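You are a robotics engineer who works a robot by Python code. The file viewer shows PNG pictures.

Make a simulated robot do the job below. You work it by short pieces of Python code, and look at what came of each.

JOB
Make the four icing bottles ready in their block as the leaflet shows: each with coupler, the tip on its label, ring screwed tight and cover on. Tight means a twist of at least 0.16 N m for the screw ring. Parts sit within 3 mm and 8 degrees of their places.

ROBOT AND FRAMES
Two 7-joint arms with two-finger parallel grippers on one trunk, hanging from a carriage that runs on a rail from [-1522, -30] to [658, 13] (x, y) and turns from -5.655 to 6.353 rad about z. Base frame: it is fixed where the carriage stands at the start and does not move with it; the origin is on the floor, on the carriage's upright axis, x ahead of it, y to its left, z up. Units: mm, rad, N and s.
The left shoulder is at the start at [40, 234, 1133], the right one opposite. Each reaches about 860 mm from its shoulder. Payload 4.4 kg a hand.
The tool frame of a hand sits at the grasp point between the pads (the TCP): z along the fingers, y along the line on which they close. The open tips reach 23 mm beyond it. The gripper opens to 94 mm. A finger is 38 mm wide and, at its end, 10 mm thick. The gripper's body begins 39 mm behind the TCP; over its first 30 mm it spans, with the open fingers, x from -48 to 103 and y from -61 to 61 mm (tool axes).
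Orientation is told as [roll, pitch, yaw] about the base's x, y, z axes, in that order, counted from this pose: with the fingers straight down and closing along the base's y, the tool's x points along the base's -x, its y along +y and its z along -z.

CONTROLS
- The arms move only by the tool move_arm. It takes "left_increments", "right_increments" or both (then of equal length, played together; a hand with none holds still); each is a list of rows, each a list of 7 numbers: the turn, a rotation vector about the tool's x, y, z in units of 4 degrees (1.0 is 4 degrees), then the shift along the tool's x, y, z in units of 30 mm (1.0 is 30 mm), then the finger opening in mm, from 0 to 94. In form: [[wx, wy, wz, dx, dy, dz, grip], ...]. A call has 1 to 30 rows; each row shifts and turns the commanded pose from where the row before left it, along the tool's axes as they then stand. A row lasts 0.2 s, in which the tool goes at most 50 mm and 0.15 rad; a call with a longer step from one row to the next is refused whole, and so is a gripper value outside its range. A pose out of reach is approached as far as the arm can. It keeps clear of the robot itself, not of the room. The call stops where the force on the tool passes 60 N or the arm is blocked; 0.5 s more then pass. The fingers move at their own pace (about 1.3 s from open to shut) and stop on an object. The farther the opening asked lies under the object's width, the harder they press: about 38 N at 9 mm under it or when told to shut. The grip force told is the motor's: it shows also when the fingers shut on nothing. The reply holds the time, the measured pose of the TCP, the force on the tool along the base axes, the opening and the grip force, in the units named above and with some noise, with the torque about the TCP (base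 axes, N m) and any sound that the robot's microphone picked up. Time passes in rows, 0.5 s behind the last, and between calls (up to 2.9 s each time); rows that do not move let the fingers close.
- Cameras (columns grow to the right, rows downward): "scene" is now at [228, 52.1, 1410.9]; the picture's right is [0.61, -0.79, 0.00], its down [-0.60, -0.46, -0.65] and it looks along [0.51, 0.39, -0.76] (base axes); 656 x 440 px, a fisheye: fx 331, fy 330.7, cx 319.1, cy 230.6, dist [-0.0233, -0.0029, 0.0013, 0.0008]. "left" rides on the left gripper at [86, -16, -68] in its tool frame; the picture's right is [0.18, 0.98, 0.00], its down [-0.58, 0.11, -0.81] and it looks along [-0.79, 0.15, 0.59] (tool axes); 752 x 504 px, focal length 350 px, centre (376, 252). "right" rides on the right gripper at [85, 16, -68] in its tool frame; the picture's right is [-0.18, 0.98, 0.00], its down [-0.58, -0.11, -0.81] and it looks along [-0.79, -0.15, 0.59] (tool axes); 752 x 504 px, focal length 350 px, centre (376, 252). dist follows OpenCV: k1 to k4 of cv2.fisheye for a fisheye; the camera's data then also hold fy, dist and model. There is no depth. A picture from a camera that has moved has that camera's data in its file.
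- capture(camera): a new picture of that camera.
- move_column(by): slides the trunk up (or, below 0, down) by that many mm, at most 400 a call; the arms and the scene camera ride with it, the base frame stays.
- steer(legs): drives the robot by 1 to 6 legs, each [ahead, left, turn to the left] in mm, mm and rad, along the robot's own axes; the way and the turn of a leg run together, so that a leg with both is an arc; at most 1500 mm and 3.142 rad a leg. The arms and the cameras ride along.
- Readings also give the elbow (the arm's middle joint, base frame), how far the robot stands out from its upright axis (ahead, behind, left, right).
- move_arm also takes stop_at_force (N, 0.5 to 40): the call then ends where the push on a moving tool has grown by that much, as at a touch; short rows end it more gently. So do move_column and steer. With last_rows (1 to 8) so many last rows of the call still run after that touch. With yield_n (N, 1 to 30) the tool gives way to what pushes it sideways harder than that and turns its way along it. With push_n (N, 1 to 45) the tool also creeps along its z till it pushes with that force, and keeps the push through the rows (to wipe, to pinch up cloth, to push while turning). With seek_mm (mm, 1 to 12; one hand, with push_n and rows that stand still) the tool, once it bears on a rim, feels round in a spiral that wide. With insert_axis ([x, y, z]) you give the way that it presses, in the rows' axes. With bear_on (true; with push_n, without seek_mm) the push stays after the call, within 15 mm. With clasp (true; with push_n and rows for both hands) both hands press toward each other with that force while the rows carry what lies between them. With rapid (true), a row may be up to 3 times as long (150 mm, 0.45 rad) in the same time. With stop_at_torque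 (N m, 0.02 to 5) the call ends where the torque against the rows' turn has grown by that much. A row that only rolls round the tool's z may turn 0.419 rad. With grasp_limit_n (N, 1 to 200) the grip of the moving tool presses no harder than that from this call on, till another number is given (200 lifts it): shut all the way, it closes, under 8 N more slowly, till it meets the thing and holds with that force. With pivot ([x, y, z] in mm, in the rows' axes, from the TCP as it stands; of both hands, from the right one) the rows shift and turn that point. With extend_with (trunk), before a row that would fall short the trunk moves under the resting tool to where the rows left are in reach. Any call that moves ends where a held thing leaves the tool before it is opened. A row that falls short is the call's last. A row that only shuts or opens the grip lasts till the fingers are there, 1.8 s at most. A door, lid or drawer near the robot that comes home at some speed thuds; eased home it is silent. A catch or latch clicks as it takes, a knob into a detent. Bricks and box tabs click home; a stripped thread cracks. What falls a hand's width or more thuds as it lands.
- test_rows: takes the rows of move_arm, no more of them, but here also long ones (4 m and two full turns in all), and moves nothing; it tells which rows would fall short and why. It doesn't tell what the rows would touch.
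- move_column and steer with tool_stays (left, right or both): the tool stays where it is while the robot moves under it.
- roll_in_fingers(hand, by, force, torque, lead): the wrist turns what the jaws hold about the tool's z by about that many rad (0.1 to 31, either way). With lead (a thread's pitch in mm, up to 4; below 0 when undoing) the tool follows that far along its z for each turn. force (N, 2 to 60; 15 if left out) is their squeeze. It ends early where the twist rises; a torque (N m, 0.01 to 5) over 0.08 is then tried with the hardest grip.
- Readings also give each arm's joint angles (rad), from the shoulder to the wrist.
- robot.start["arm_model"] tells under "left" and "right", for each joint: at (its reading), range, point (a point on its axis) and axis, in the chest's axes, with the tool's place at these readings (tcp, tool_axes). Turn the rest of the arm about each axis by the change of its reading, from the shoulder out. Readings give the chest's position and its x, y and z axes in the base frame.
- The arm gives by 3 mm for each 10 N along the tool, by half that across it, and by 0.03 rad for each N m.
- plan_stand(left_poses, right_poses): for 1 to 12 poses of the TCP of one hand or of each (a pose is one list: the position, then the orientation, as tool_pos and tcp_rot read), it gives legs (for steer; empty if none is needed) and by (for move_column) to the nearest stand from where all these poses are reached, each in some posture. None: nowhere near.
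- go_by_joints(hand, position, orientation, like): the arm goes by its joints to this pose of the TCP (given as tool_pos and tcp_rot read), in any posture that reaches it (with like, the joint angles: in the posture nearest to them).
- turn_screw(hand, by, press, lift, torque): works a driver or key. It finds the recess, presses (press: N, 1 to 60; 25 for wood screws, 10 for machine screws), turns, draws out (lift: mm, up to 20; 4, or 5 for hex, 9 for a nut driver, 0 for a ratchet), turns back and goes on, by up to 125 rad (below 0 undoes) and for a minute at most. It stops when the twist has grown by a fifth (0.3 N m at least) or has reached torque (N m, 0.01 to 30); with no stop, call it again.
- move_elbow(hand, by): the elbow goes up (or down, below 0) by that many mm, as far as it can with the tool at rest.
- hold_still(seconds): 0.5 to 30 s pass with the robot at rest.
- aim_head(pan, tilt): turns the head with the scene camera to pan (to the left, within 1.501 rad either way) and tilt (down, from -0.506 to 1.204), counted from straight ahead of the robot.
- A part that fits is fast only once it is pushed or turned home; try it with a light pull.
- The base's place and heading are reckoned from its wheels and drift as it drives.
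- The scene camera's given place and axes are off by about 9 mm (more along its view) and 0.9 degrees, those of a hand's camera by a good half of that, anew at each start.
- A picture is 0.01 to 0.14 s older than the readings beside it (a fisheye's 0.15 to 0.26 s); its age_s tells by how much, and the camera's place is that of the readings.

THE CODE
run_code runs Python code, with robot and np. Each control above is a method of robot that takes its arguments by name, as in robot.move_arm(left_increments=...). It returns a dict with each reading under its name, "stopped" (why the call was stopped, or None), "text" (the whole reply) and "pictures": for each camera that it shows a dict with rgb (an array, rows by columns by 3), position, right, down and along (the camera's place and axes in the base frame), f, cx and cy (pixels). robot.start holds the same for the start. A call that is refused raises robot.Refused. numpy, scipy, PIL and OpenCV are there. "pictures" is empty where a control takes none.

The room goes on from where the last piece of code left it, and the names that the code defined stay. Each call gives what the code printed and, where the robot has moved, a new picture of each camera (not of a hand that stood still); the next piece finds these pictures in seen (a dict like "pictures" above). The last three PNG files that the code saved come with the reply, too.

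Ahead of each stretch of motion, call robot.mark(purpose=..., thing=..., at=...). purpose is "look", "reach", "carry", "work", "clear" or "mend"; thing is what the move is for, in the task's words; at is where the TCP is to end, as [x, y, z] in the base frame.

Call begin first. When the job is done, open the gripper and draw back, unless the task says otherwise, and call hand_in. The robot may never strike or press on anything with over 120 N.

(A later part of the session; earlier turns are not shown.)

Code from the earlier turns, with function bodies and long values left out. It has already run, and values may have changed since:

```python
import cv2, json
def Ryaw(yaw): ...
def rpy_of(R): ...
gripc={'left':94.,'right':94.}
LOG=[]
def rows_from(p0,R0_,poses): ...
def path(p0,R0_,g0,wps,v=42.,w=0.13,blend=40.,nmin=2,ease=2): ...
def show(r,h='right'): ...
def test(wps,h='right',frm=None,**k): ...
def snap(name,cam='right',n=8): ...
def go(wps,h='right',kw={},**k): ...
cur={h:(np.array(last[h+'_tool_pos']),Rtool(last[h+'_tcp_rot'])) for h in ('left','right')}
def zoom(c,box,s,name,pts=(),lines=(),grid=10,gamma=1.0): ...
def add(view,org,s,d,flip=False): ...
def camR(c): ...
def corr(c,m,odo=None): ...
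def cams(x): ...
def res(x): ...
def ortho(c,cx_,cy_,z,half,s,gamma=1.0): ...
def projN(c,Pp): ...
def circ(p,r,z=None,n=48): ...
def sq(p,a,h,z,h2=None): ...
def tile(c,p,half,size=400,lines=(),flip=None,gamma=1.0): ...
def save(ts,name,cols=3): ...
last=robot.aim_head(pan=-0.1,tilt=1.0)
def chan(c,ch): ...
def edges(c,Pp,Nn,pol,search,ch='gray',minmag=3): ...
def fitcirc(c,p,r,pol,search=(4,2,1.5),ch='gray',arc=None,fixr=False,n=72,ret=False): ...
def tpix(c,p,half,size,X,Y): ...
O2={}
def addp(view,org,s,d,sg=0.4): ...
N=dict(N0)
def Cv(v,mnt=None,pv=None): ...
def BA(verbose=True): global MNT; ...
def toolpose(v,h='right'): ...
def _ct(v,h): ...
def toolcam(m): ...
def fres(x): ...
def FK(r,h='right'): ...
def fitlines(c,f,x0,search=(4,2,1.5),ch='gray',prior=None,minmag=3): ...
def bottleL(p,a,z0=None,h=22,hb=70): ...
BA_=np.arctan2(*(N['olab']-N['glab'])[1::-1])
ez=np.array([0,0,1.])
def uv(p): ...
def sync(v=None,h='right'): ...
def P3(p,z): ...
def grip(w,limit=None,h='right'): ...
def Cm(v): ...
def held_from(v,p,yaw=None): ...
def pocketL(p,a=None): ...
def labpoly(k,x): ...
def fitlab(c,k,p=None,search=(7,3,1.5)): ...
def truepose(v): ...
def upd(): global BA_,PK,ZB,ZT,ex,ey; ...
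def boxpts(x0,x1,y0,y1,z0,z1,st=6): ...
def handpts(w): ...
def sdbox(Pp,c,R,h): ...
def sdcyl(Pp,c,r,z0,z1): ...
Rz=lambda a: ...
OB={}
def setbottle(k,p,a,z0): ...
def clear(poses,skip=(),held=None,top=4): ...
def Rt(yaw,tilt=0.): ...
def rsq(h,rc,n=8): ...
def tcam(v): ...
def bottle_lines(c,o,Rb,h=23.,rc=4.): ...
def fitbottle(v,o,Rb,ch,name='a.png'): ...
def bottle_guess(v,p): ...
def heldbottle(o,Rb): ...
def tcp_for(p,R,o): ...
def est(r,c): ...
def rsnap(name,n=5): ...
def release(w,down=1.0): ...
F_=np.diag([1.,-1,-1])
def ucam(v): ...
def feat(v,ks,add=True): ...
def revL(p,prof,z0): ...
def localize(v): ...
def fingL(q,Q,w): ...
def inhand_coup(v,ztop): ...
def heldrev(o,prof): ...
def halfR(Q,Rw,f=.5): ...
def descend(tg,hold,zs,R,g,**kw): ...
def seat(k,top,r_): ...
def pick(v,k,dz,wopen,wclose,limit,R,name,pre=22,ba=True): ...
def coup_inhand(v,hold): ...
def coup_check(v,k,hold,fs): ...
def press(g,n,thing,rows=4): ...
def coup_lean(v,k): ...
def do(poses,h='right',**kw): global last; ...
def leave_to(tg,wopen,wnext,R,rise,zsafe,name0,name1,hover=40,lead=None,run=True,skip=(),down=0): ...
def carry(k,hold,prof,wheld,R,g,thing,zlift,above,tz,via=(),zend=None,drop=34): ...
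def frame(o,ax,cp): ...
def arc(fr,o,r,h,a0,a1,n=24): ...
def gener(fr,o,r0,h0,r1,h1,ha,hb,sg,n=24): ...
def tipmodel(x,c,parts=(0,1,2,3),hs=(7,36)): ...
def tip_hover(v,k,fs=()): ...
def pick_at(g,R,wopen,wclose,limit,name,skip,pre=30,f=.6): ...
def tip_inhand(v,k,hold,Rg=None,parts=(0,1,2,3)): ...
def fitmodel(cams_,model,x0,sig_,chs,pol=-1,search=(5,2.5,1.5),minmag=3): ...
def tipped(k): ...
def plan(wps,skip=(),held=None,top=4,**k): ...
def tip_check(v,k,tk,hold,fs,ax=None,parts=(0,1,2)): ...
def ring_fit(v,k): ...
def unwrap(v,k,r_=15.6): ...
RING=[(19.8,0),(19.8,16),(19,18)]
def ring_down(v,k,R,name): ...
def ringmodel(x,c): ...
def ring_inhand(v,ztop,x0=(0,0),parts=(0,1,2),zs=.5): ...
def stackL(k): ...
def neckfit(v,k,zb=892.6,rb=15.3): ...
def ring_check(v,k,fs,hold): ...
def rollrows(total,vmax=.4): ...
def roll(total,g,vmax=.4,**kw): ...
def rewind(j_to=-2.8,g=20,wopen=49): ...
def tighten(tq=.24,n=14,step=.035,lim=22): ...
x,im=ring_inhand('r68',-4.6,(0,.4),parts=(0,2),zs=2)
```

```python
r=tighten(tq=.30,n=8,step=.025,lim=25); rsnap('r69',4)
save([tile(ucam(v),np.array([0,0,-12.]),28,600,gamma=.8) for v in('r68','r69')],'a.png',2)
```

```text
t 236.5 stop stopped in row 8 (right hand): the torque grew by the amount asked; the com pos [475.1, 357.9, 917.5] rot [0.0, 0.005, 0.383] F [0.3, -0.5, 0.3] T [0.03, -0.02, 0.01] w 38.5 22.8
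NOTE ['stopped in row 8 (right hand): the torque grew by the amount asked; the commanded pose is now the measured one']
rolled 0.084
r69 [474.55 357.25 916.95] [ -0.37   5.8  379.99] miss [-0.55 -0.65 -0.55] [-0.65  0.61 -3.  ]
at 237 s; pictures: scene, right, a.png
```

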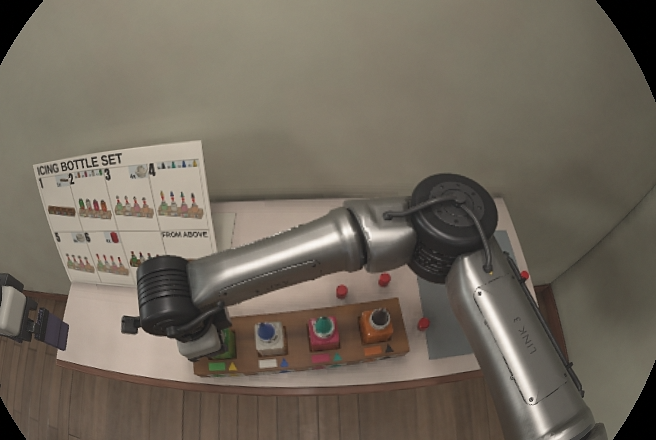

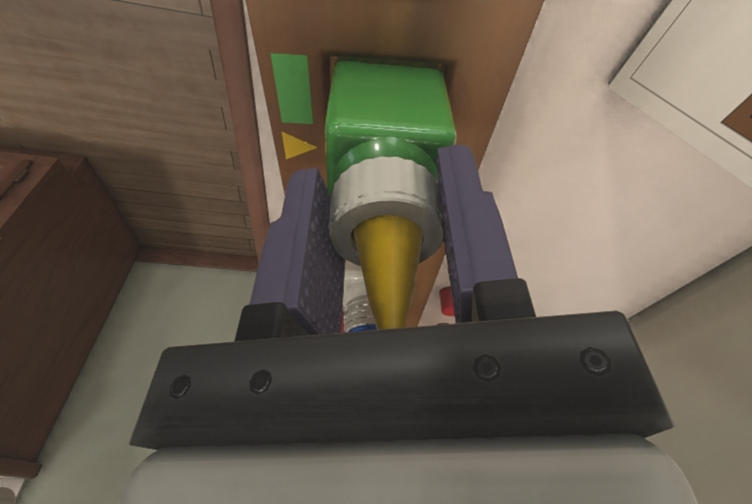

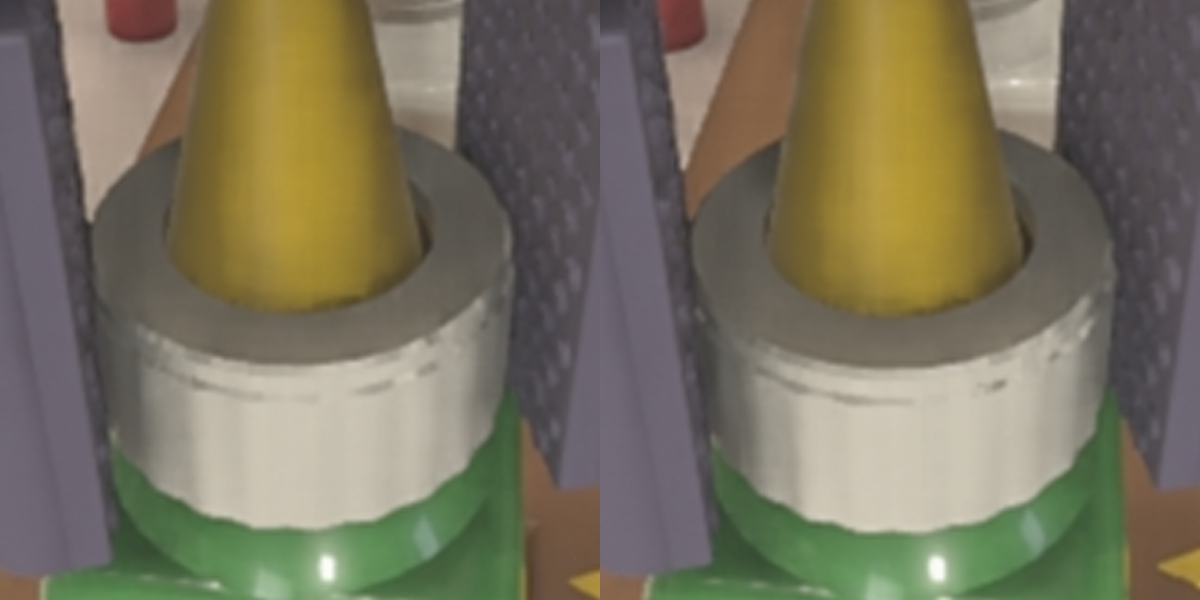

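```python
ts=[]
for v in('r61','r66','r67','r68','r69'):
    feat(v,['glab','ytri'],add=False)
    c=Cv(v); ts.append(cv2.resize(ortho(c,N['gN'][0],N['gN'][1],883,40,5),(400,400)))
    im=ts[-1]
    S=sq(N['gN'],BA_,22.5,883); U=np.c_[(S[:,0]-N['gN'][0]+40)*5,(N['gN'][1]+40-S[:,1])*5]; cv2.polylines(im,[np.round(U).astype(np.int32)],False,(0,255,255),1,cv2.LINE_AA)
save(ts,'a.png',3)
feat('r66',['wlab','btri','plab','ttri','olab','ktri'],add=False);
```

```text
r61 glab [ 0.09 -0.    0.04] (-0.009, 0.02, [20, 20, 20, 20]) ok
r61 ytri [-0.06 -0.04  0.05] (0.005, 0.1, [20, 20, 20]) ok
r66 glab [0.51 0.15 0.04] (-0.009, 0.02, [14, 20, 20, 6]) BAD
r66 ytri [0.45 0.16 0.05] (0.015, 0.01, [20, 20, 20]) ok
r67 glab [ 0.1  -0.86  0.04] (-0.012, 0.09, [20, 20, 20, 20]) ok
r67 ytri [-0.14 -0.84  0.05] (0.017, 0.1, [20, 20, 20]) ok
r68 glab [ 0.23 -0.64  0.04] (-0.007, 0.09, [20, 20, 20, 20]) ok
r68 ytri [ 0.11 -0.6   0.05] (0.023, 0.08, [20, 20, 20]) ok
r69 glab [ 0.44 -0.95  0.04] (-0.008, 0.09, [20, 20, 20, 20]) ok
r69 ytri [ 0.32 -0.98  0.05] (0.019, 0.07, [20, 20, 20]) ok
r66 wlab [ 0.53  0.16 -0.01] (0.001, 0.01, [20, 20, 20, 20]) ok
r66 btri [0.41 0.17 0.14] (0.029, 0.04, [20, 20, 20]) ok
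r66 plab [0.54 0.13 0.  ] (-0.0, 0.09, [20, 20, 20, 20]) ok
r66 ttri [0.39 0.12 0.05] (0.005, 0.08, [20, 20, 20]) ok
r66 olab [ 0.8   0.11 -0.02] (-0.002, 0.09, [20, 20, 20, 20]) ok
r66 ktri [0.2  0.07 0.21] (0.004, 0.09, [20, 20, 20]) ok
at 237 s; pictures: a.png
```

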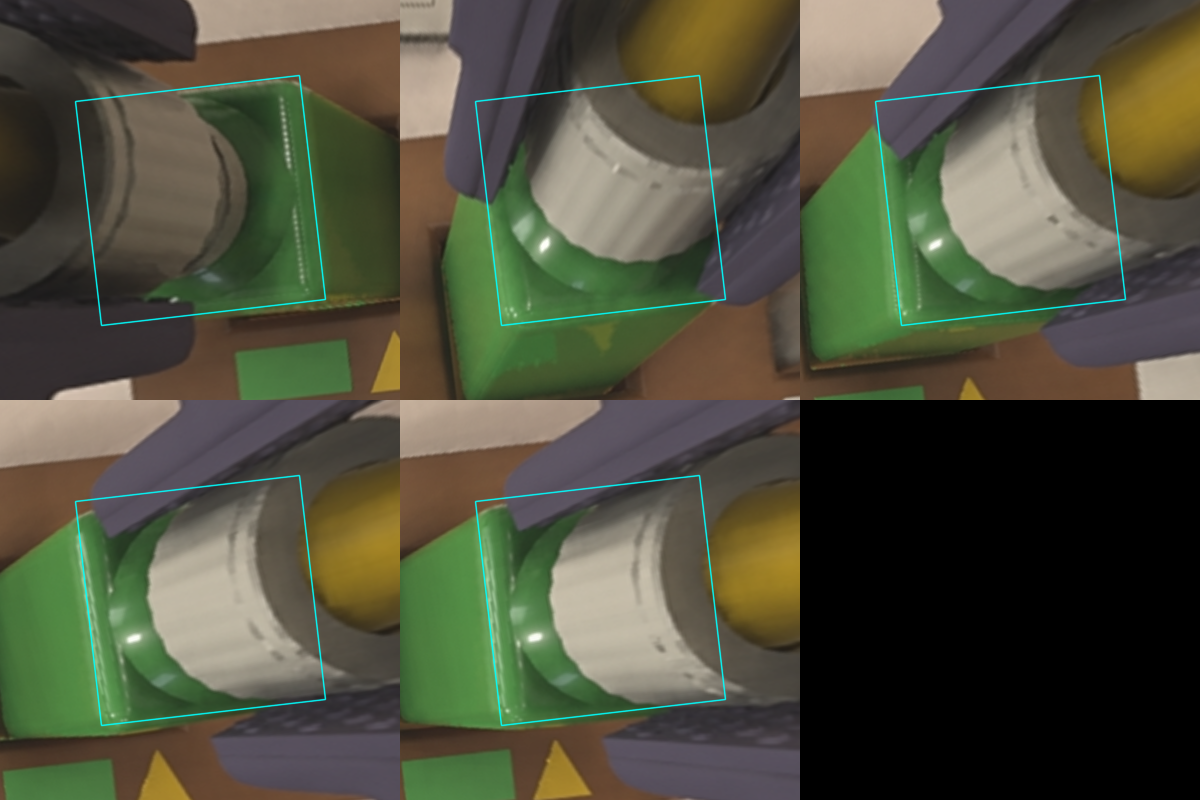

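```python
def ringed(k): OB[k+'ring']=('c',N[k+'C'].copy(),19.8,894,913)
ringed('g')
R2=Rt(np.radians(110)); gr=N['ring2']+[0,0,8.6]
p,Q=cur['right']
r=leave_to(gr,50,54,R2,50,990,'screw ring','screw ring',hover=36,lead=[(np.array([560,435,988.]),Rt(np.radians(50)),54)]); print(r['right_joint angles'])
rsnap('r70'); feat('r70',['ring2','ring4'])
def ring_down(v,k,R,name,dz=9.2):
    if any(vv==v for vv,_ in O2): cur['right']=localize(v)
    q,Q=cur['right']; x,im0=ring_inhand(v,N[k][2]-q[2],(F_@(Q.T@(N[k]-q)))[:2],zs=.3); top=q+Q@(F_@x); g=P3(top,N[k][2]+dz)
    g[:2]=q[:2]+(g[:2]-q[:2])*.8; Rr=halfR(Q,R,.6); print('from',q,'to',g,'known',N[k])
    ps=path(q,Q,gripc['right'],[(g+[0,0,22],Rr,52),(g,Rr,52)],v=16,blend=5); clear(ps,skip=(k,),top=3); do(ps); rsnap(name,5)
    x,im=ring_inhand(name,N[k][2]-cur['right'][0][2]); save([im0,im],'a.png',2); return x
x=ring_down('r70','ring2',R2,'r71')
```

```text
17 every row is in reach
clear: [('fing', 'gring', 3.7, 0), ('fing', 'gneck', 8.1, 0), ('cam', 'lefthand', 11.2, 1), ('fing', 'gbody', 11.7, 0), ('house', 'gtop3', 11.9, 0)]
wrist-shoulder 478..508
t 237.3 stop  pos [475.1, 357.8, 917.5] rot [0.0, 0.005, 0.383] F [-0.6, 0.1, -0.7] T [0.04, -0.02, 0.0] w 49.9 0.1
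t 241.2 stop  pos [775.7, 555.0, 863.7] rot [-0.004, 0.0, 1.922] F [-0.3, -0.4, -0.2] T [0.03, 0.02, 0.01] w 53.7 0.0
[1.414, 0.627, -1.642, 1.707, -1.723, 1.429, -2.33]
r70 [775.3  553.64 863.45] [  -2.65    0.93 1923.25] miss [-0.67  1.12  0.11] [ 0.03 -2.81  3.39]
r70 ring2 [0.09 0.66 0.  ] (12.26, 0.05, 62) ok
r70 ring4 [0.61 1.03 0.  ] (12.14, 0.08, 72) ok
ring top [  0.69   0.43 -44.77] 0.18 [[24, 24, 22]]
from [775.19 553.27 863.16] to [775.8  552.86 827.95] known [775.97 552.52 818.75]
clear: [('fing', 'table', 2.5, 4), ('fing', 'cov2', 23.7, 2), ('cam', 'obody', 29.3, 4)]
t 242.6 stop  pos [775.5, 553.3, 828.5] rot [0.003, -0.001, 1.924] F [0.9, -0.1, -0.2] T [0.0, 0.0, -0.01] w 51.9 0.1
r71 [774.43 552.35 828.55] [   3.05   -1.82 1923.79] miss [-1.37 -0.51  0.6 ] [0.75 4.57 2.59]
ring top [  0.32   0.85 -10.78] 0.17 [[24, 24, 20]]
at 243 s; pictures: scene, right, a.png
```

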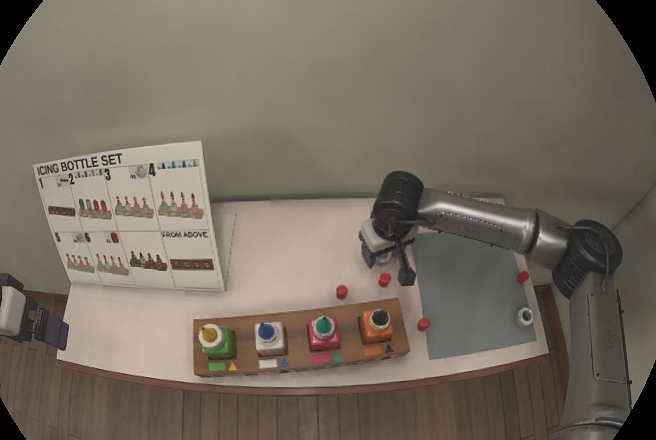

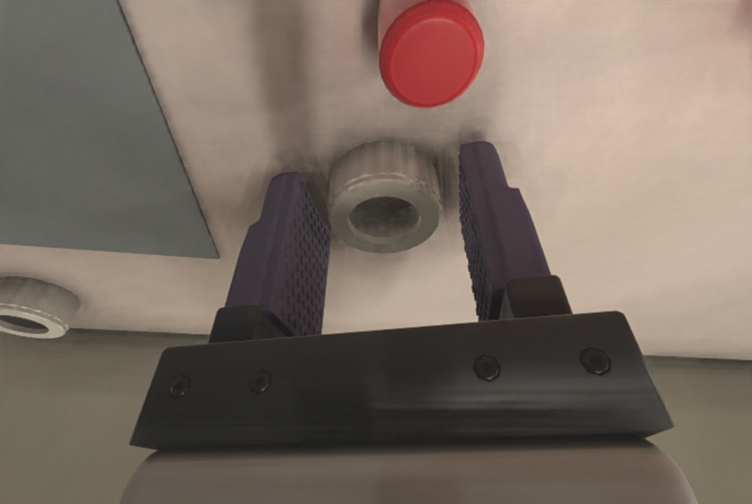

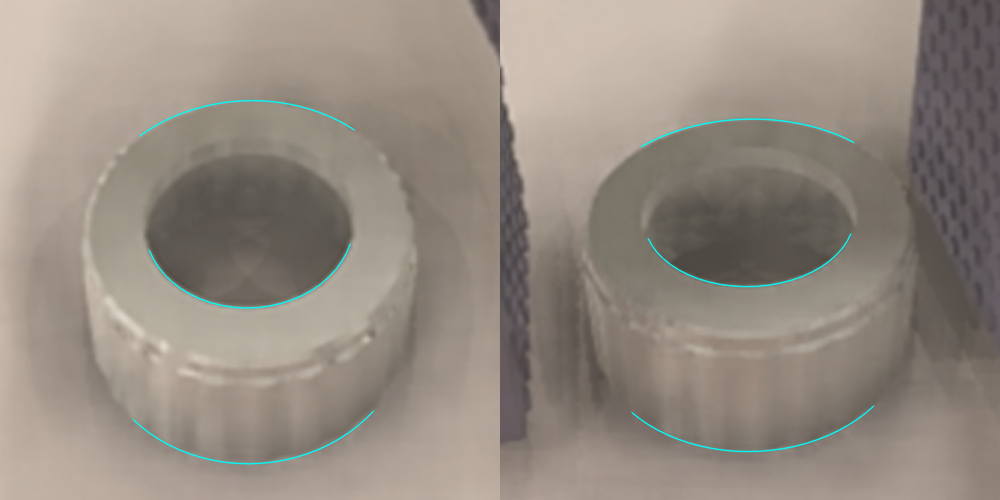

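```python
def ring_take(k,x0,name):
    grip(20,limit=20); OB.pop(k); rsnap(name,4); assert 34<last['right_grip_width']<41
    x,im=ring_inhand(name,x0[2],(x0[0],.4),zs=.3); h=F_@(x-[0,0,18]); print('hold',h); return h
hold=ring_take('ring2',x+[.4,0,.4],'r72')
Rs=Rt(np.radians(181))
ps=carry('w',hold,RING,39,Rs,20,'screw ring',930,4.5,909.4,via=[],zend=922,drop=66)
r=do(ps); print(r['right_joint angles']); rsnap('r73',6)
hold=ring_check('r73','w',['wlab','btri','glab','ytri'],hold)
```

```text
t 243.7 stop  pos [775.4, 555.0, 829.9] rot [0.003, -0.003, 1.924] F [0.4, -0.4, 0.9] T [0.01, -0.01, -0.01] w 36.6 17.3
r72 [775.3  553.83 829.91] [   3.53   -2.11 1924.36] miss [0.87 1.48 1.36] [0.1  0.55 0.58]
ring top [  1.     0.32 -10.81] 0.11 [[23, 24, 21]]
hold [ 1.   -0.32 28.81]
17 every row is in reach
clear: [('fing', 'wtop', 7.7, 16), ('held', 'wtop', 8.2, 16), ('held', 'wneck', 8.4, 16), ('held', 'wtop2', 9.5, 16), ('fing', 'wtop2', 9.8, 15)]
wrist-shoulder 439..514
t 247.8 stop  pos [564.3, 369.8, 939.5] rot [-0.001, 0.002, -3.124] F [0.2, -0.5, -0.3] T [-0.01, -0.05, 0.0] w 36.7 18.5
[1.532, 0.138, -1.614, 1.963, -1.627, 1.543, -2.834]
r73 [562.92 369.02 939.36] [   -1.74     4.09 -3124.76] miss [-0.76  0.   -3.35] [ 1.81 -4.06 -0.62]
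r73 wlab [-0.26 -0.81 -0.01] (-0.007, 0.09, [20, 20, 20, 20]) ok
r73 btri [-0.26 -0.81  0.14] (0.006, 0.01, [18, 17, 20]) ok
r73 glab [ 0.15 -1.09  0.04] (0.0, 0.1, [14, 9, 0, 0]) BAD
r73 ytri [-0.34 -0.9   0.05] (0.012, 0.07, [20, 14, 13]) ok
r73 w ('neckbase', array([-0.03, -0.19]), 0.11, 64)
ring top [  0.99   0.25 -10.81] 0.1 [[22, 14]]
foot [-0.63  0.69  1.01] neck by base [ -0.65  -0.1  -27.62] tilt [-2.15  4.25]
at 248 s; pictures: scene, right, a.png
```

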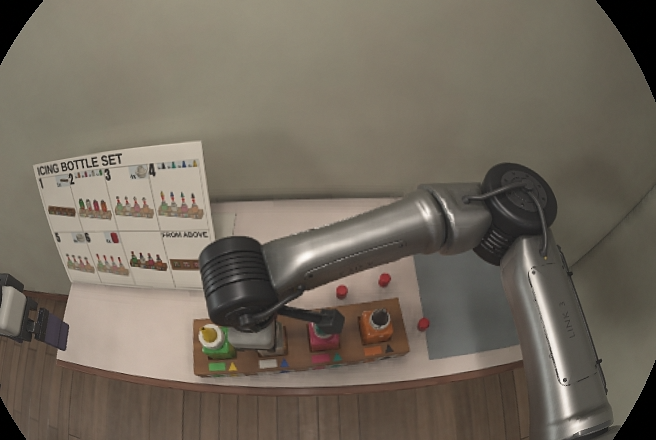

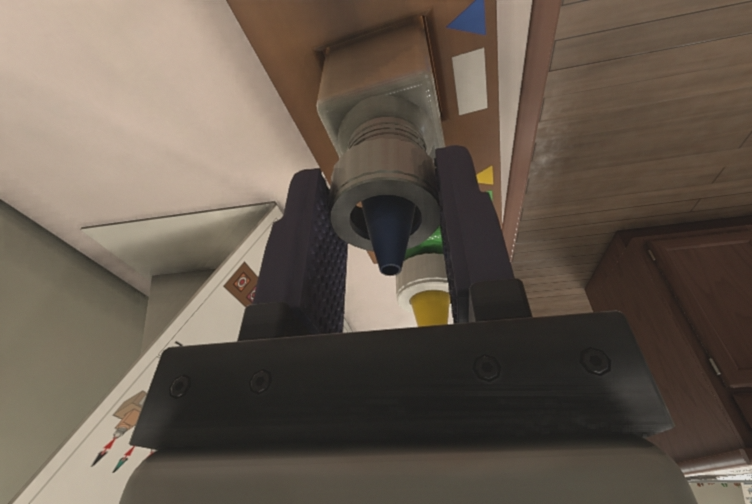

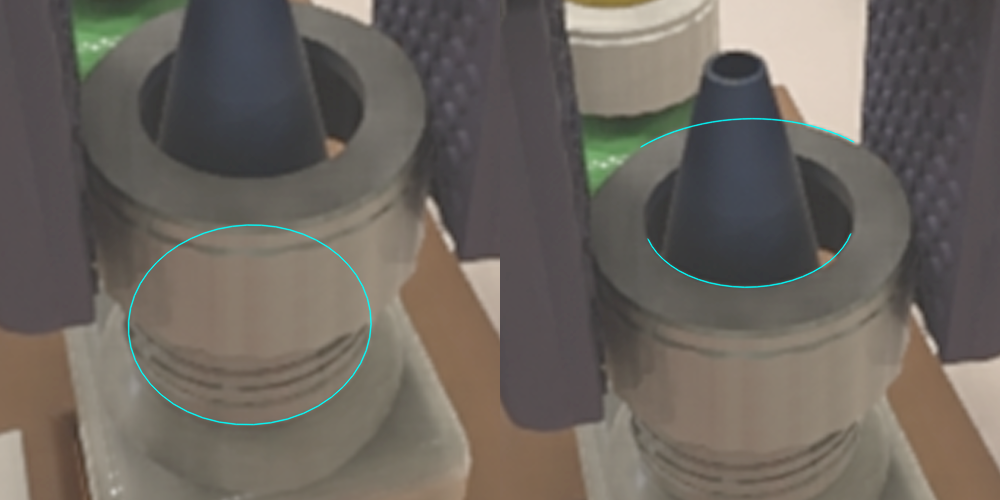

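```python
def ring_set(k,hold,off,name,fs):
    q,Q=cur['right']; ft=q+Q@hold; t=N[k+'C']+[off[0],off[1],0]; t2=ft+(P3(t,0)-P3(ft,0))*0.7
    zs=np.r_[ft[2]-.5,np.arange(ft[2]-1.5,899,-1.5)]
    r=descend(t2,hold,zs,Q,20,stop_at_force=3); rsnap(name,4); return ring_check(name,k,fs,hold)
hold=ring_set('w',hold,(-.3,-.1),'r74',['wlab','btri'])
```

```text
t 249.2 stop stopped in row 5 (right hand): the force on the tool changed by as much as  pos [562.5, 371.4, 938.5] rot [-0.001, 0.002, -3.124] F [0.9, 0.2, -0.2] T [-0.02, 0.01, -0.02] w 36.7 19.1
NOTE ["stopped in row 5 (right hand): the force on the tool changed by as much as was asked; the commanded pose now lies on the row's line, as far along as the tool got"]
r74 [561.89 369.42 938.72] [   -1.18     4.08 -3123.81] miss [-0.61 -1.98  0.22] [ 0.22 -2.08  0.19]
r74 wlab [-1.84 -0.61 -0.01] (-0.004, 0.09, [20, 20, 20, 20]) ok
r74 btri [-1.71 -0.62  0.14] (0.011, 0.02, [19, 18, 20]) ok
r74 w ('neckbase', array([-0.11, -0.15]), 0.11, 58)
ring top [  0.99   0.25 -10.81] 0.19 [[23, 12]]
foot [-0.52  0.77 -0.18] neck by base [ -0.72  -0.05 -27.62] tilt [-1.47  4.96]
at 249 s; pictures: scene, a.png
```

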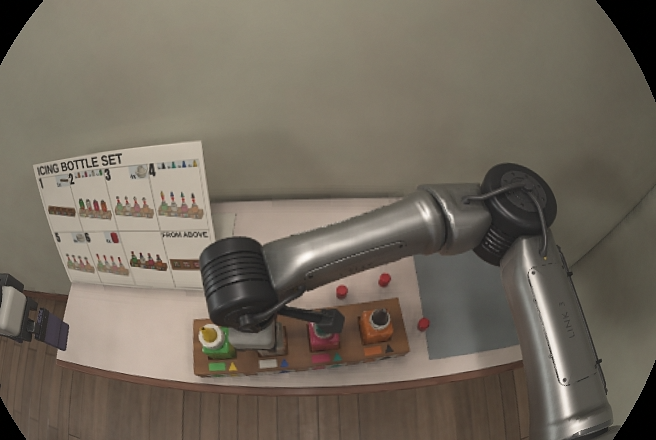

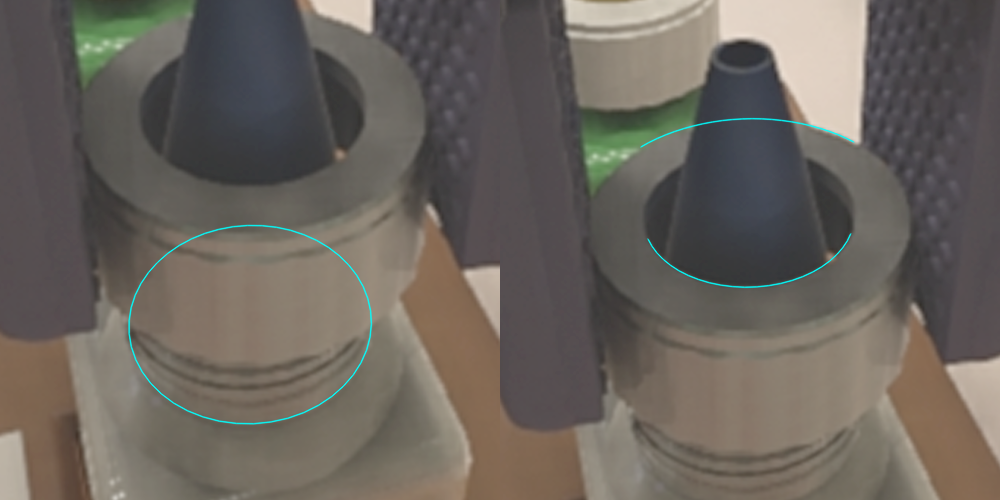

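```python
q,Q=cur['right']; ft=q+Q@hold; t2=ft+[0,-.95,0]
r=descend(t2,hold,[910.2,910,909,908,906.8,905.5,904,902.5,901,899.5],Q,20,stop_at_force=3); rsnap('r75',4); hold=ring_check('r75','w',['wlab','btri'],hold)
```

```text
t 251.4 stop stopped in row 9 (right hand): the force on the tool changed by as much as  pos [563.7, 370.0, 933.1] rot [0.001, 0.002, -3.124] F [-0.4, 0.0, 0.0] T [-0.05, 0.0, -0.02] w 36.7 18.8
NOTE ["stopped in row 9 (right hand): the force on the tool changed by as much as was asked; the commanded pose now lies on the row's line, as far along as the tool got"]
r75 [562.68 368.43 932.86] [   -1.86     3.51 -3123.92] miss [-1.02 -1.57 -0.24] [ 2.89 -1.46  0.09]
r75 wlab [-0.72 -0.04 -0.01] (-0.011, 0.09, [20, 20, 20, 20]) ok
r75 btri [-0.78 -0.06  0.14] (0.004, 0.09, [20, 20, 20]) ok
r75 w ('neckbase', array([ 0.42, -0.48]), 0.09, 62)
ring top [  1.14   0.28 -10.81] 0.09 [[24, 8]]
foot [-0.28 -0.6  -5.51] neck by base [ -0.25  -0.45 -27.62] tilt [-1.88  3.84]
at 251 s; pictures: scene, right, a.png
```

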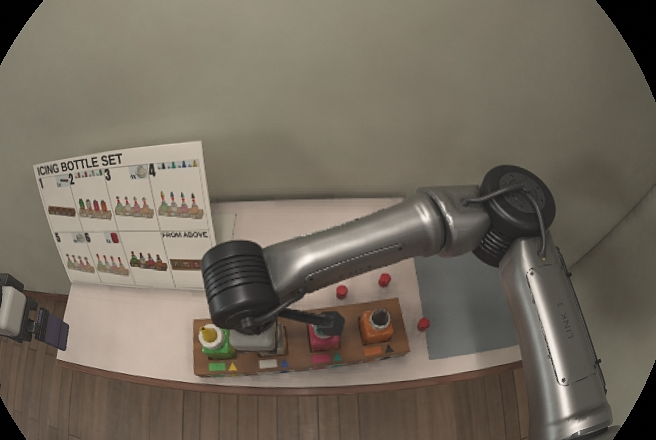

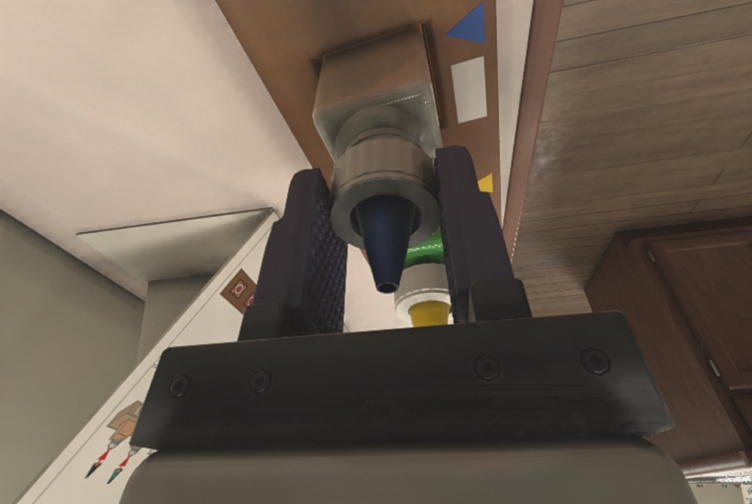

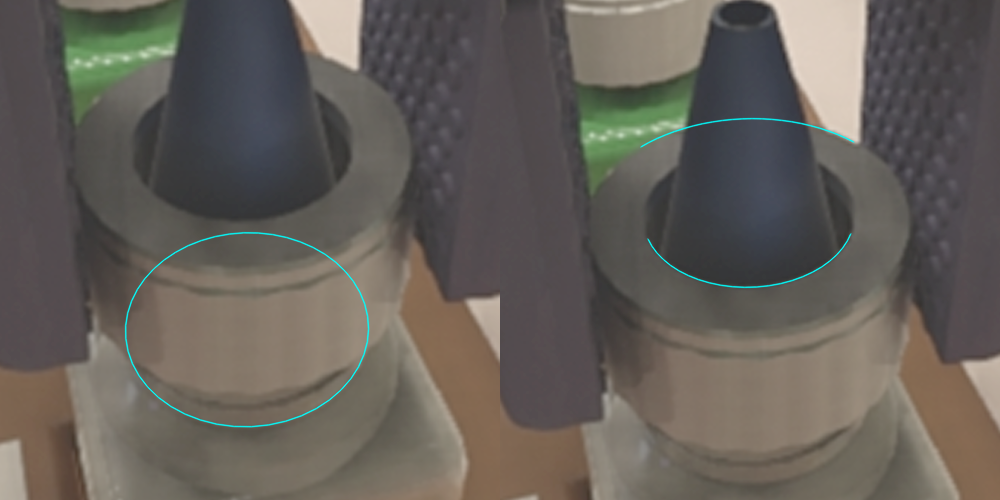

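```python
def ringtop(name,z0):
    rsnap(name,3); x,im=ring_inhand(name,z0,(0,.4),parts=(0,2),zs=2); zt=cur['right'][0][2]+x[2]; print('ring top z %.1f'%zt); return zt,x[2],im
def rundown(k,z0,names):
    robot.mark(purpose='work',thing='screw ring',at=[float(N[k+'C'][0]),float(N[k+'C'][1]),913-z0]); ims=[]; zprev=921.9
    for i,nm in enumerate(names):
        if i: rewind(-2.86)
        r=roll(2.85-last['right_joint angles'][6],20,push_n=4 if i==0 else 3,stop_at_torque=0.13,grasp_limit_n=15)
        zt,z0,im=ringtop(nm,z0); ims.append(im)
        if r['stopped'] or zprev-zt<1 or zt<915.2: break
        zprev=zt
    save(ims,'a.png',3); return zt,z0
zt,z0=rundown('w',-10.8,['r76','r77','r78'])
```

```text
t 255.5 stop  pos [562.2, 368.4, 930.6] rot [0.0, 0.005, -2.532] F [-0.8, -1.8, 2.8] T [-0.06, -0.02, 0.01] w 36.5 15.5
rolled 5.66 dz -2.5 j7 2.824
r76 [562.2  367.26 930.33] [    0.52     3.38 -2533.57] miss [-0.   -1.14 -0.27] [-1.35  1.04 -1.57]
ring top [  0.57   0.4  -11.49] 0.19 [[24, 24]]
ring top z 918.8
t 260.8 stop  pos [563.2, 369.1, 929.0] rot [-0.001, -0.002, -3.124] F [0.0, -0.1, -0.3] T [-0.03, -0.01, -0.01] w 36.6 13.8
j7 -2.831
t 264.9 stop  pos [563.6, 369.6, 926.2] rot [0.002, 0.007, -2.529] F [0.5, -1.1, 1.9] T [-0.01, -0.12, 0.05] w 36.5 13.1
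rolled 5.65 dz -2.8 j7 2.82
r77 [563.72 368.24 926.3 ] [    1.84     7.66 -2527.11] miss [ 0.12 -1.36  0.1 ] [ 0.51 -0.45  1.89]
ring top [ -0.47   0.48 -10.09] 0.13 [[24, 21]]
ring top z 916.2
t 270.4 stop  pos [563.6, 368.3, 926.2] rot [0.003, -0.002, -3.126] F [0.1, 0.5, -0.4] T [0.04, 0.02, -0.03] w 36.8 13.5
j7 -2.831
t 274.5 stop  pos [562.9, 368.3, 921.9] rot [-0.001, 0.002, -2.527] F [0.6, -0.5, 0.6] T [-0.02, -0.11, 0.02] w 37.1 13.3
rolled 5.64 dz -4.3 j7 2.808
r78 [563.47 367.33 922.76] [   -0.02     2.13 -2526.05] miss [ 0.57 -0.97  0.86] [-0.73 -0.67  0.95]
ring top [-0.68  0.45 -8.8 ] 0.14 [[24, 24]]
ring top z 914.0
at 274 s; pictures: scene, right, a.png
```

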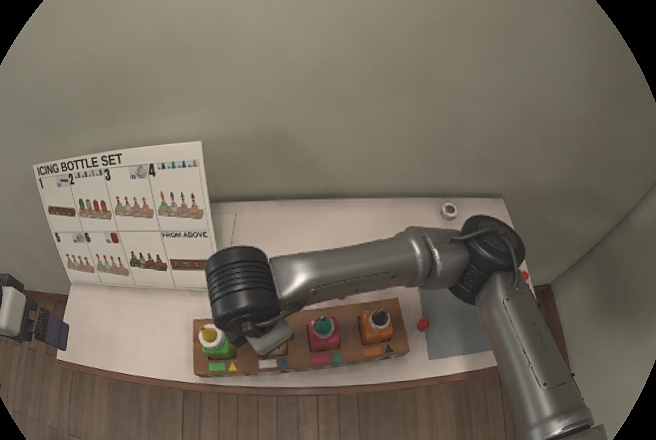

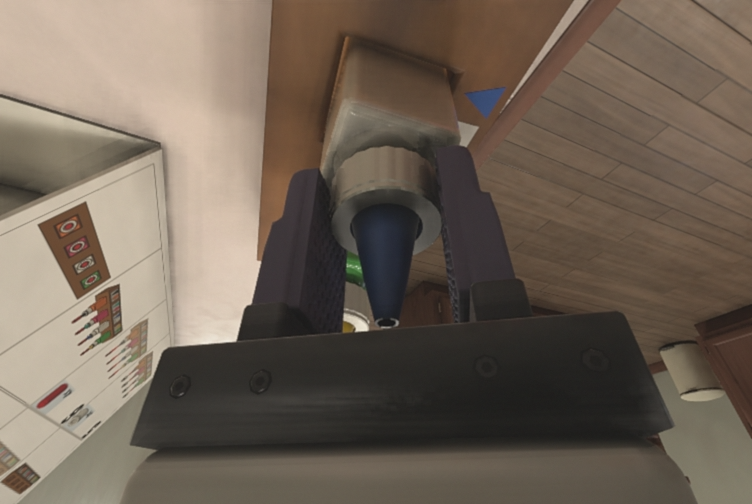

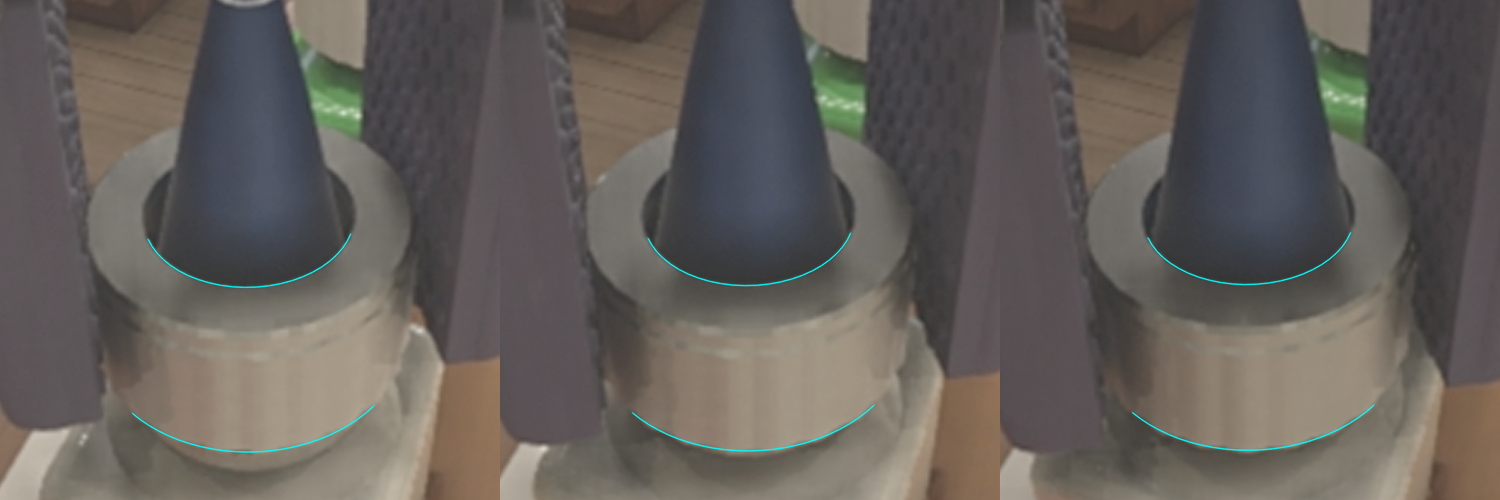

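```python
def finish(z0,names,fast=1.6):
    rewind(-2.86)
    p,R=cur['right']; st=[.1,.2]+[.22]*int((fast-.3)/.22); st+=[.16,.12]; st+=[.08]*(30-len(st))
    j0=last['right_joint angles'][6]; r=do([(p.copy(),R@Rz(a),20) for a in np.cumsum(st)],push_n=3,stop_at_torque=0.14,grasp_limit_n=15); print('rolled %.2f'%(r['right_joint angles'][6]-j0))
    zt,z0,im=ringtop(names[0],z0+1); ims=[im]
    if r['stopped']:
        r=tighten(tq=.28,n=14,step=.025,lim=25); zt,z0,im=ringtop(names[1],z0); ims.append(im)
    save(ims,'a.png',2); return zt,z0
zt,z0=finish(z0,['r79','r80'])
```

```text
t 280.0 stop  pos [562.5, 368.5, 921.5] rot [0.003, -0.001, -3.138] F [0.4, 0.4, -0.2] T [-0.03, 0.0, -0.02] w 36.9 13.6
j7 -2.819
t 283.6 stop stopped in row 16 (right hand): the torque grew by the amount asked; the co pos [564.8, 367.4, 921.2] rot [-0.002, -0.002, 1.076] F [0.1, 0.6, 0.1] T [0.0, 0.06, 0.01] w 37.0 13.5
NOTE ['stopped in row 16 (right hand): the torque grew by the amount asked; the commanded pose is now the measured one']
rolled 2.07
r79 [563.6  366.94 921.39] [  -1.7    -1.74 1074.51] miss [-1.2  -0.46  0.19] [-0.08  0.39 -1.49]
ring top [-1.94  0.33 -7.96] 0.11 [[24, 24]]
ring top z 913.4
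t 285.1 stop stopped in row 6 (right hand): the torque grew by the amount asked; the com pos [564.7, 367.2, 921.2] rot [0.001, 0.0, 1.032] F [-0.2, -0.2, 0.5] T [-0.05, 0.0, 0.03] w 36.9 22.1
NOTE ['stopped in row 6 (right hand): the torque grew by the amount asked; the commanded pose is now the measured one']
rolled 0.040
r80 [563.59 366.74 921.  ] [  -1.02    0.61 1034.12] miss [-1.11 -0.46 -0.2 ] [-1.56 -1.42  2.12]
ring top [-2.01  0.37 -7.96] 0.15 [[23, 24]]
ring top z 913.0
at 285 s; pictures: scene, right, a.png
```

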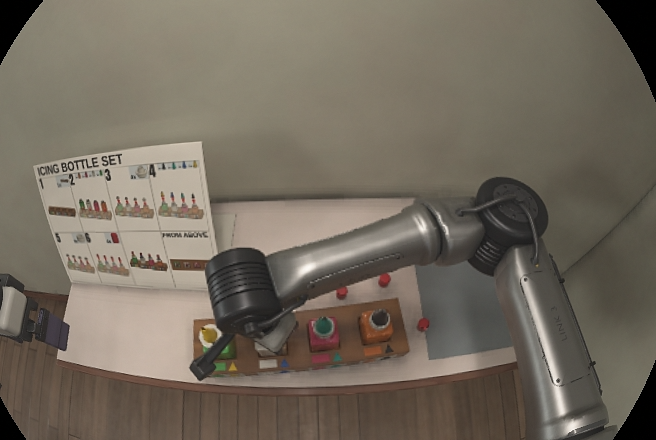

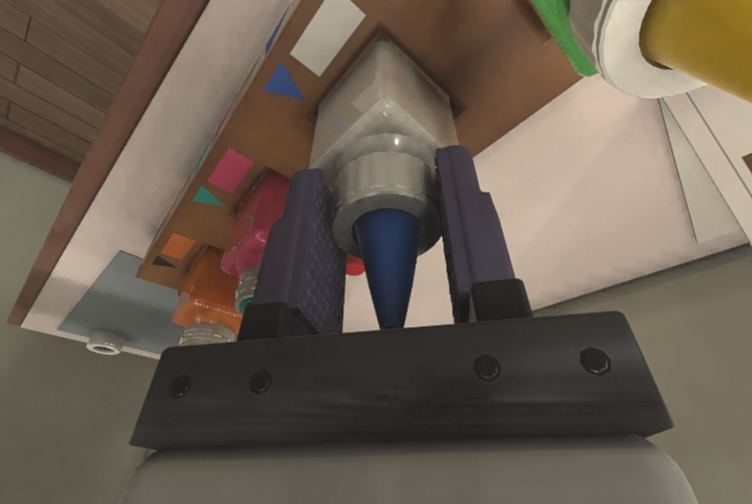

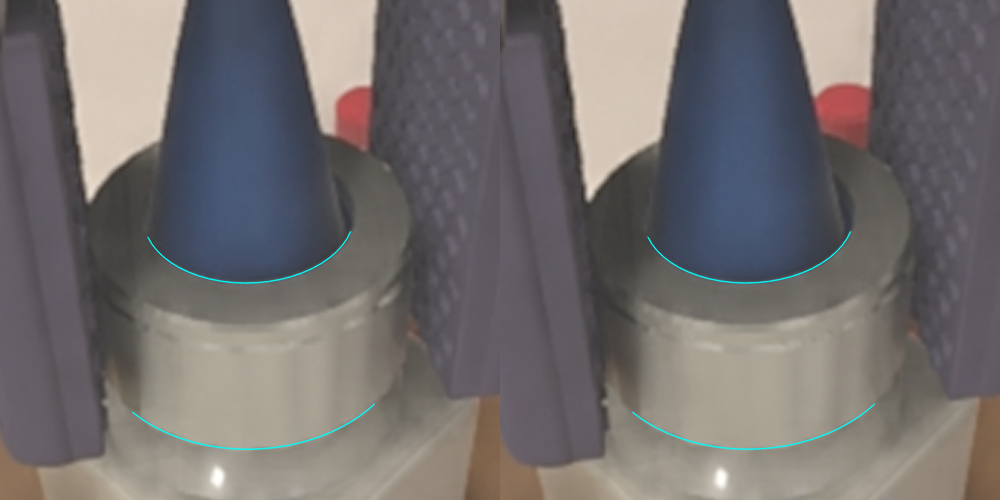

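```python
ringed('w')
R4=Rt(np.radians(88),16); g4=P3(N['ring4'],801.3+7.2)-R4[:,2]*23; print(g4)
r=leave_to(g4,50,54,R4,50,990,'screw ring','screw ring',hover=36,lead=[(np.array([640,450,990.]),Rt(np.radians(68),3),54)]); print(r['right_joint angles'])
rsnap('r81'); save(feat('r81',['ring4'],add=False),'a.png',1)
f=fitcirc(Cv('r81'),N['ring4'],12.22,1,search=(5,2.5,1.5),arc=(-75,75),fixr=True); print(f)
g4=P3(f[0],801.3+7.4)-R4[:,2]*23
ps=plan([(g4-R4[:,2]*22,R4,52),(g4,R4,52)],v=16,blend=5,top=6)
```

```text
[952.93 657.51 830.61]
17 every row is in reach
clear: [('fing', 'wring', 4.9, 0), ('fing', 'wneck', 8.0, 0), ('fing', 'wtop', 13.3, 1), ('fing', 'wtop2', 15.4, 1), ('fing', 'wbody', 15.6, 0)]
wrist-shoulder 439..550
t 285.9 stop  pos [564.7, 367.2, 921.2] rot [0.001, 0.0, 1.032] F [-0.6, 0.2, -0.1] T [-0.01, 0.02, -0.02] w 49.6 0.0
t 289.6 stop  pos [953.6, 649.4, 866.1] rot [-0.005, -0.279, 1.541] F [0.2, -0.4, 0.0] T [0.02, 0.02, 0.03] w 54.1 0.1
[1.381, 0.885, -1.602, 1.518, -1.89, 1.19, -2.337]
r81 [953.61 647.66 865.31] [  -5.95 -276.32 1540.31] miss [1.02 0.07 0.09] [-3.12 -5.62  2.79]
r81 ring4 [0.89 0.73 0.  ] (12.33, 0.06, 63) ok
(array([954.02, 664.43, 818.8 ]), 12.22, 0.11342003295743676, 72)
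5 every row is in reach
clear: [('fing', 'table', 1.1, 4), ('fing', 'ring4', 4.9, 4), ('box', 'wall', 14.5, 4), ('fing', 'wall', 34.3, 4), ('house', 'wall', 34.8, 4), ('cam', 'table', 46.7, 4)]
wrist-shoulder 552..568
at 290 s; pictures: scene, right, a.png
```

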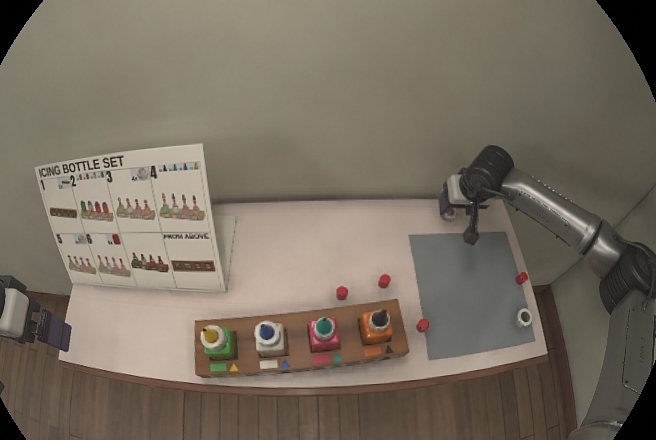

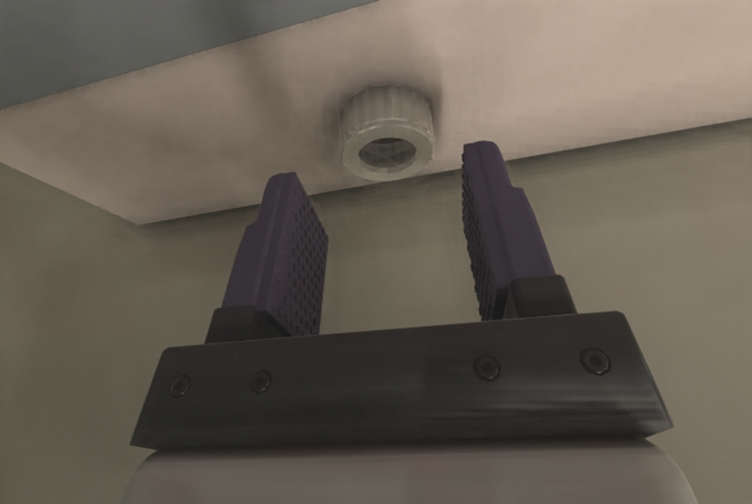

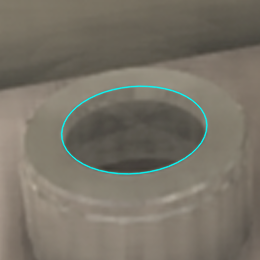

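```python
g4=g4+[0,0,.7]; top=P3(f[0],818.8)
pick_at(g4,R4,52,20,20,'r82',('ring4',),pre=22)
q,Q=cur['right']; ax4=Q.T@ez; ax4[1]=0; ax4/=np.linalg.norm(ax4); t_=Q.T@(top-q); t_[1]=-.35; print(t_,ax4)
def ring_inhand_t(v,t_,ax,parts=(0,1,2)):
    u=ucam(v); a=F_@ax; o0=F_@t_; xb=np.cross([0,1,0],a)
    def md(x,c):
        o=o0+x[0]*xb+[0,x[1],0]+x[2]*a; fr=frame(o,a,c['position']); L=[arc(fr,o,12.22,0,-70,70),arc(fr,o,19.2,-.4,135,225),arc(fr,o,19.8,-18,-45,45)]; return [L[i] for i in parts]
    x,e,n=fitmodel([u],md,[0,0,0],[3,3,.3],'gray',pol=[(1,0,0)[i] for i in parts],search=(4,2,1.5),minmag=1.5); print('shift',x,e,n)
    o=o0+x[0]*xb+[0,x[1],0]+x[2]*a; return F_@o,tile(u,o-6*a,30,500,[p for p,_ in md(x,u)],gamma=.7)
t_,im=ring_inhand_t('r82',t_,ax4); save([im],'a.png',1); hold=t_-18*ax4; print(hold)
tl=np.degrees(np.arctan2(-ax4[0],-ax4[2])); Rs=Rt(np.pi/2+BA_,tl); print(tl)
def heldrev(o,prof,ax=None):
    ax=np.array([0,0,-1.]) if HAX is None else HAX; xb=np.cross([0,1,0],ax); a=np.linspace(0,2*np.pi,16,endpoint=False)
    return np.vstack([o+h*ax+r*(np.outer(np.cos(a),xb)+np.outer(np.sin(a),[0,1,0])) for r,h in prof])
HAX=ax4
ps=carry('p',hold,RING,39,Rs,20,'screw ring',930,5.5,909.4,via=[],zend=933,drop=66)
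```

```text
clear: [('fing', 'table', 1.7, 3), ('box', 'wall', 14.4, 3), ('fing', 'wall', 34.4, 3)]
t 290.8 stop  pos [951.9, 658.8, 832.8] rot [0.003, -0.286, 1.537] F [0.4, 1.1, -0.3] T [0.02, 0.0, 0.06] w 51.6 0.1
t 292.2 stop  pos [951.9, 658.9, 832.7] rot [0.003, -0.286, 1.537] F [0.8, -0.5, -0.7] T [0.0, 0.01, 0.02] w 37.1 17.0
r82 [952.02 657.58 831.78] [   3.56 -284.97 1537.39] miss [-1.78 -0.52  0.27] [7.07 5.48 1.38]
[-2.99 -0.35 14.39] [-0.28  0.   -0.96]
shift [ 1.72 -0.21 -0.02] 0.1 [[24, 24, 17]]
[ 3.73 -0.14 31.2 ]
16.327560363330072
17 every row is in reach
clear: [('held', 'ptop', 8.2, 16), ('fing', 'ptop', 8.5, 16), ('held', 'ptop2', 9.5, 16), ('held', 'pneck', 9.7, 16), ('fing', 'ptop2', 9.9, 16)]
wrist-shoulder 345..563
at 292 s; pictures: scene, right, a.png
```

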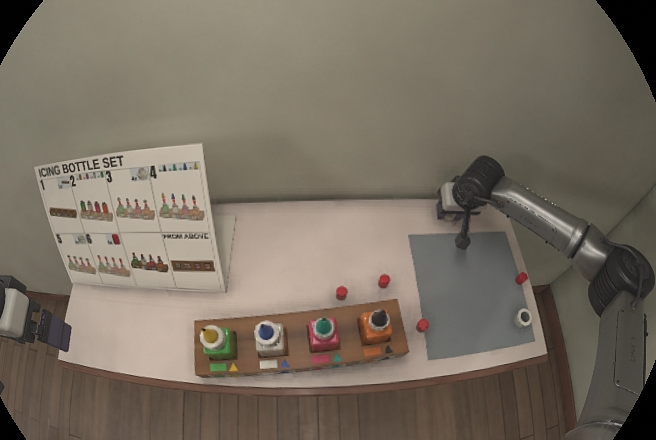

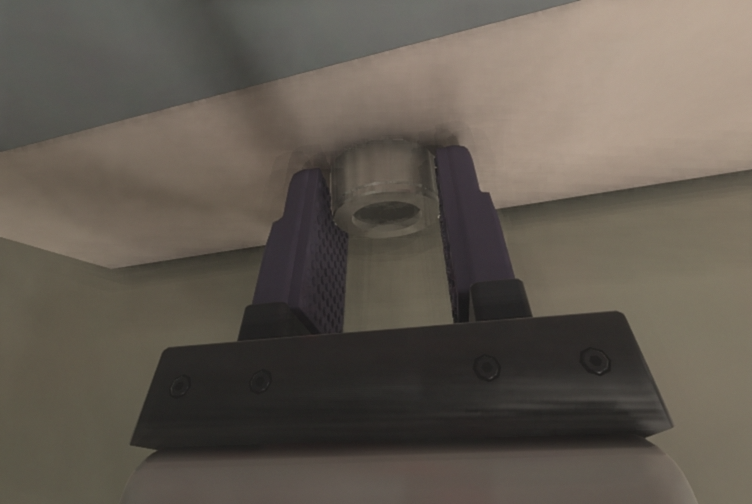

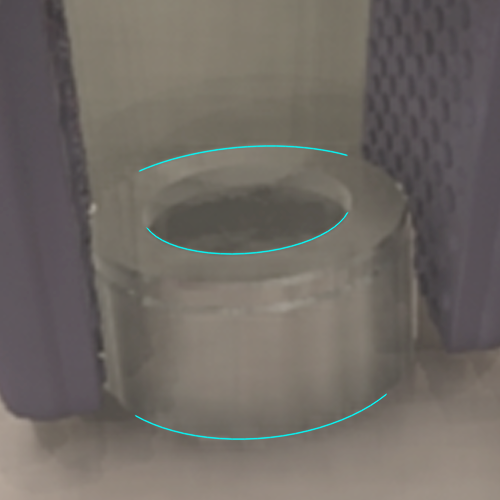

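```python
import inspect
robot.mark(purpose='carry',thing='screw ring',at=[653.6,373.2,935])
do(ps[:15])
rsnap('r83')
c=Cv('r83')
from PIL import Image
Image.fromarray(np.clip(c['rgb'],0,255).astype(np.uint8)).save('a.png')
print(cur['right'][0], rpy_of(cur['right'][1]), last['text'][-600:])
```

```text
t 295.6 stop  pos [654.8, 376.5, 977.7] rot [-0.003, -0.28, 1.679] F [-0.4, -0.3, 0.1] T [-0.03, -0.01, 0.03] w 36.4 17.1
r83 [654.22 375.7  978.4 ] [  -2.85 -277.22 1679.53] miss [0.62 2.49 1.5 ] [-7.4  -3.59 -8.34]
[654.22 375.7  978.4 ] [-0.   -0.28  1.68] [-0.003, -0.28, 1.679]
right_force: [-0.4, -0.3, 0.1]
right_torque: [-0.03, -0.01, 0.03]
right_grip_width: 36.4
right_finger_force: 17.1
right_joint angles: [1.55, 0.377, -1.559, 2.292, -1.85, 1.672, -1.283]
right_elbow: [971.4, 433.7, 1128.8]
right joints allow a turn about the tool's z of: [4.363, -1.745]
trunk travel left (down, up): [-352.0, 418.0]
robot x, y, heading: [650.4, 14.9, 1.635]
stands out: [464.0, 94.0, 680.0, 408.0]
chest position: [655.0, 12.1, 1136.4]
chest axes: [[-0.0677, 0.9977, -0.0001], [-0.9977, -0.0677, -0.0001], [-0.0001, 0.0001, 1.0]]
head pan, tilt: [-0.099, 1.002]
at 296 s; pictures: scene, right, a.png
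```

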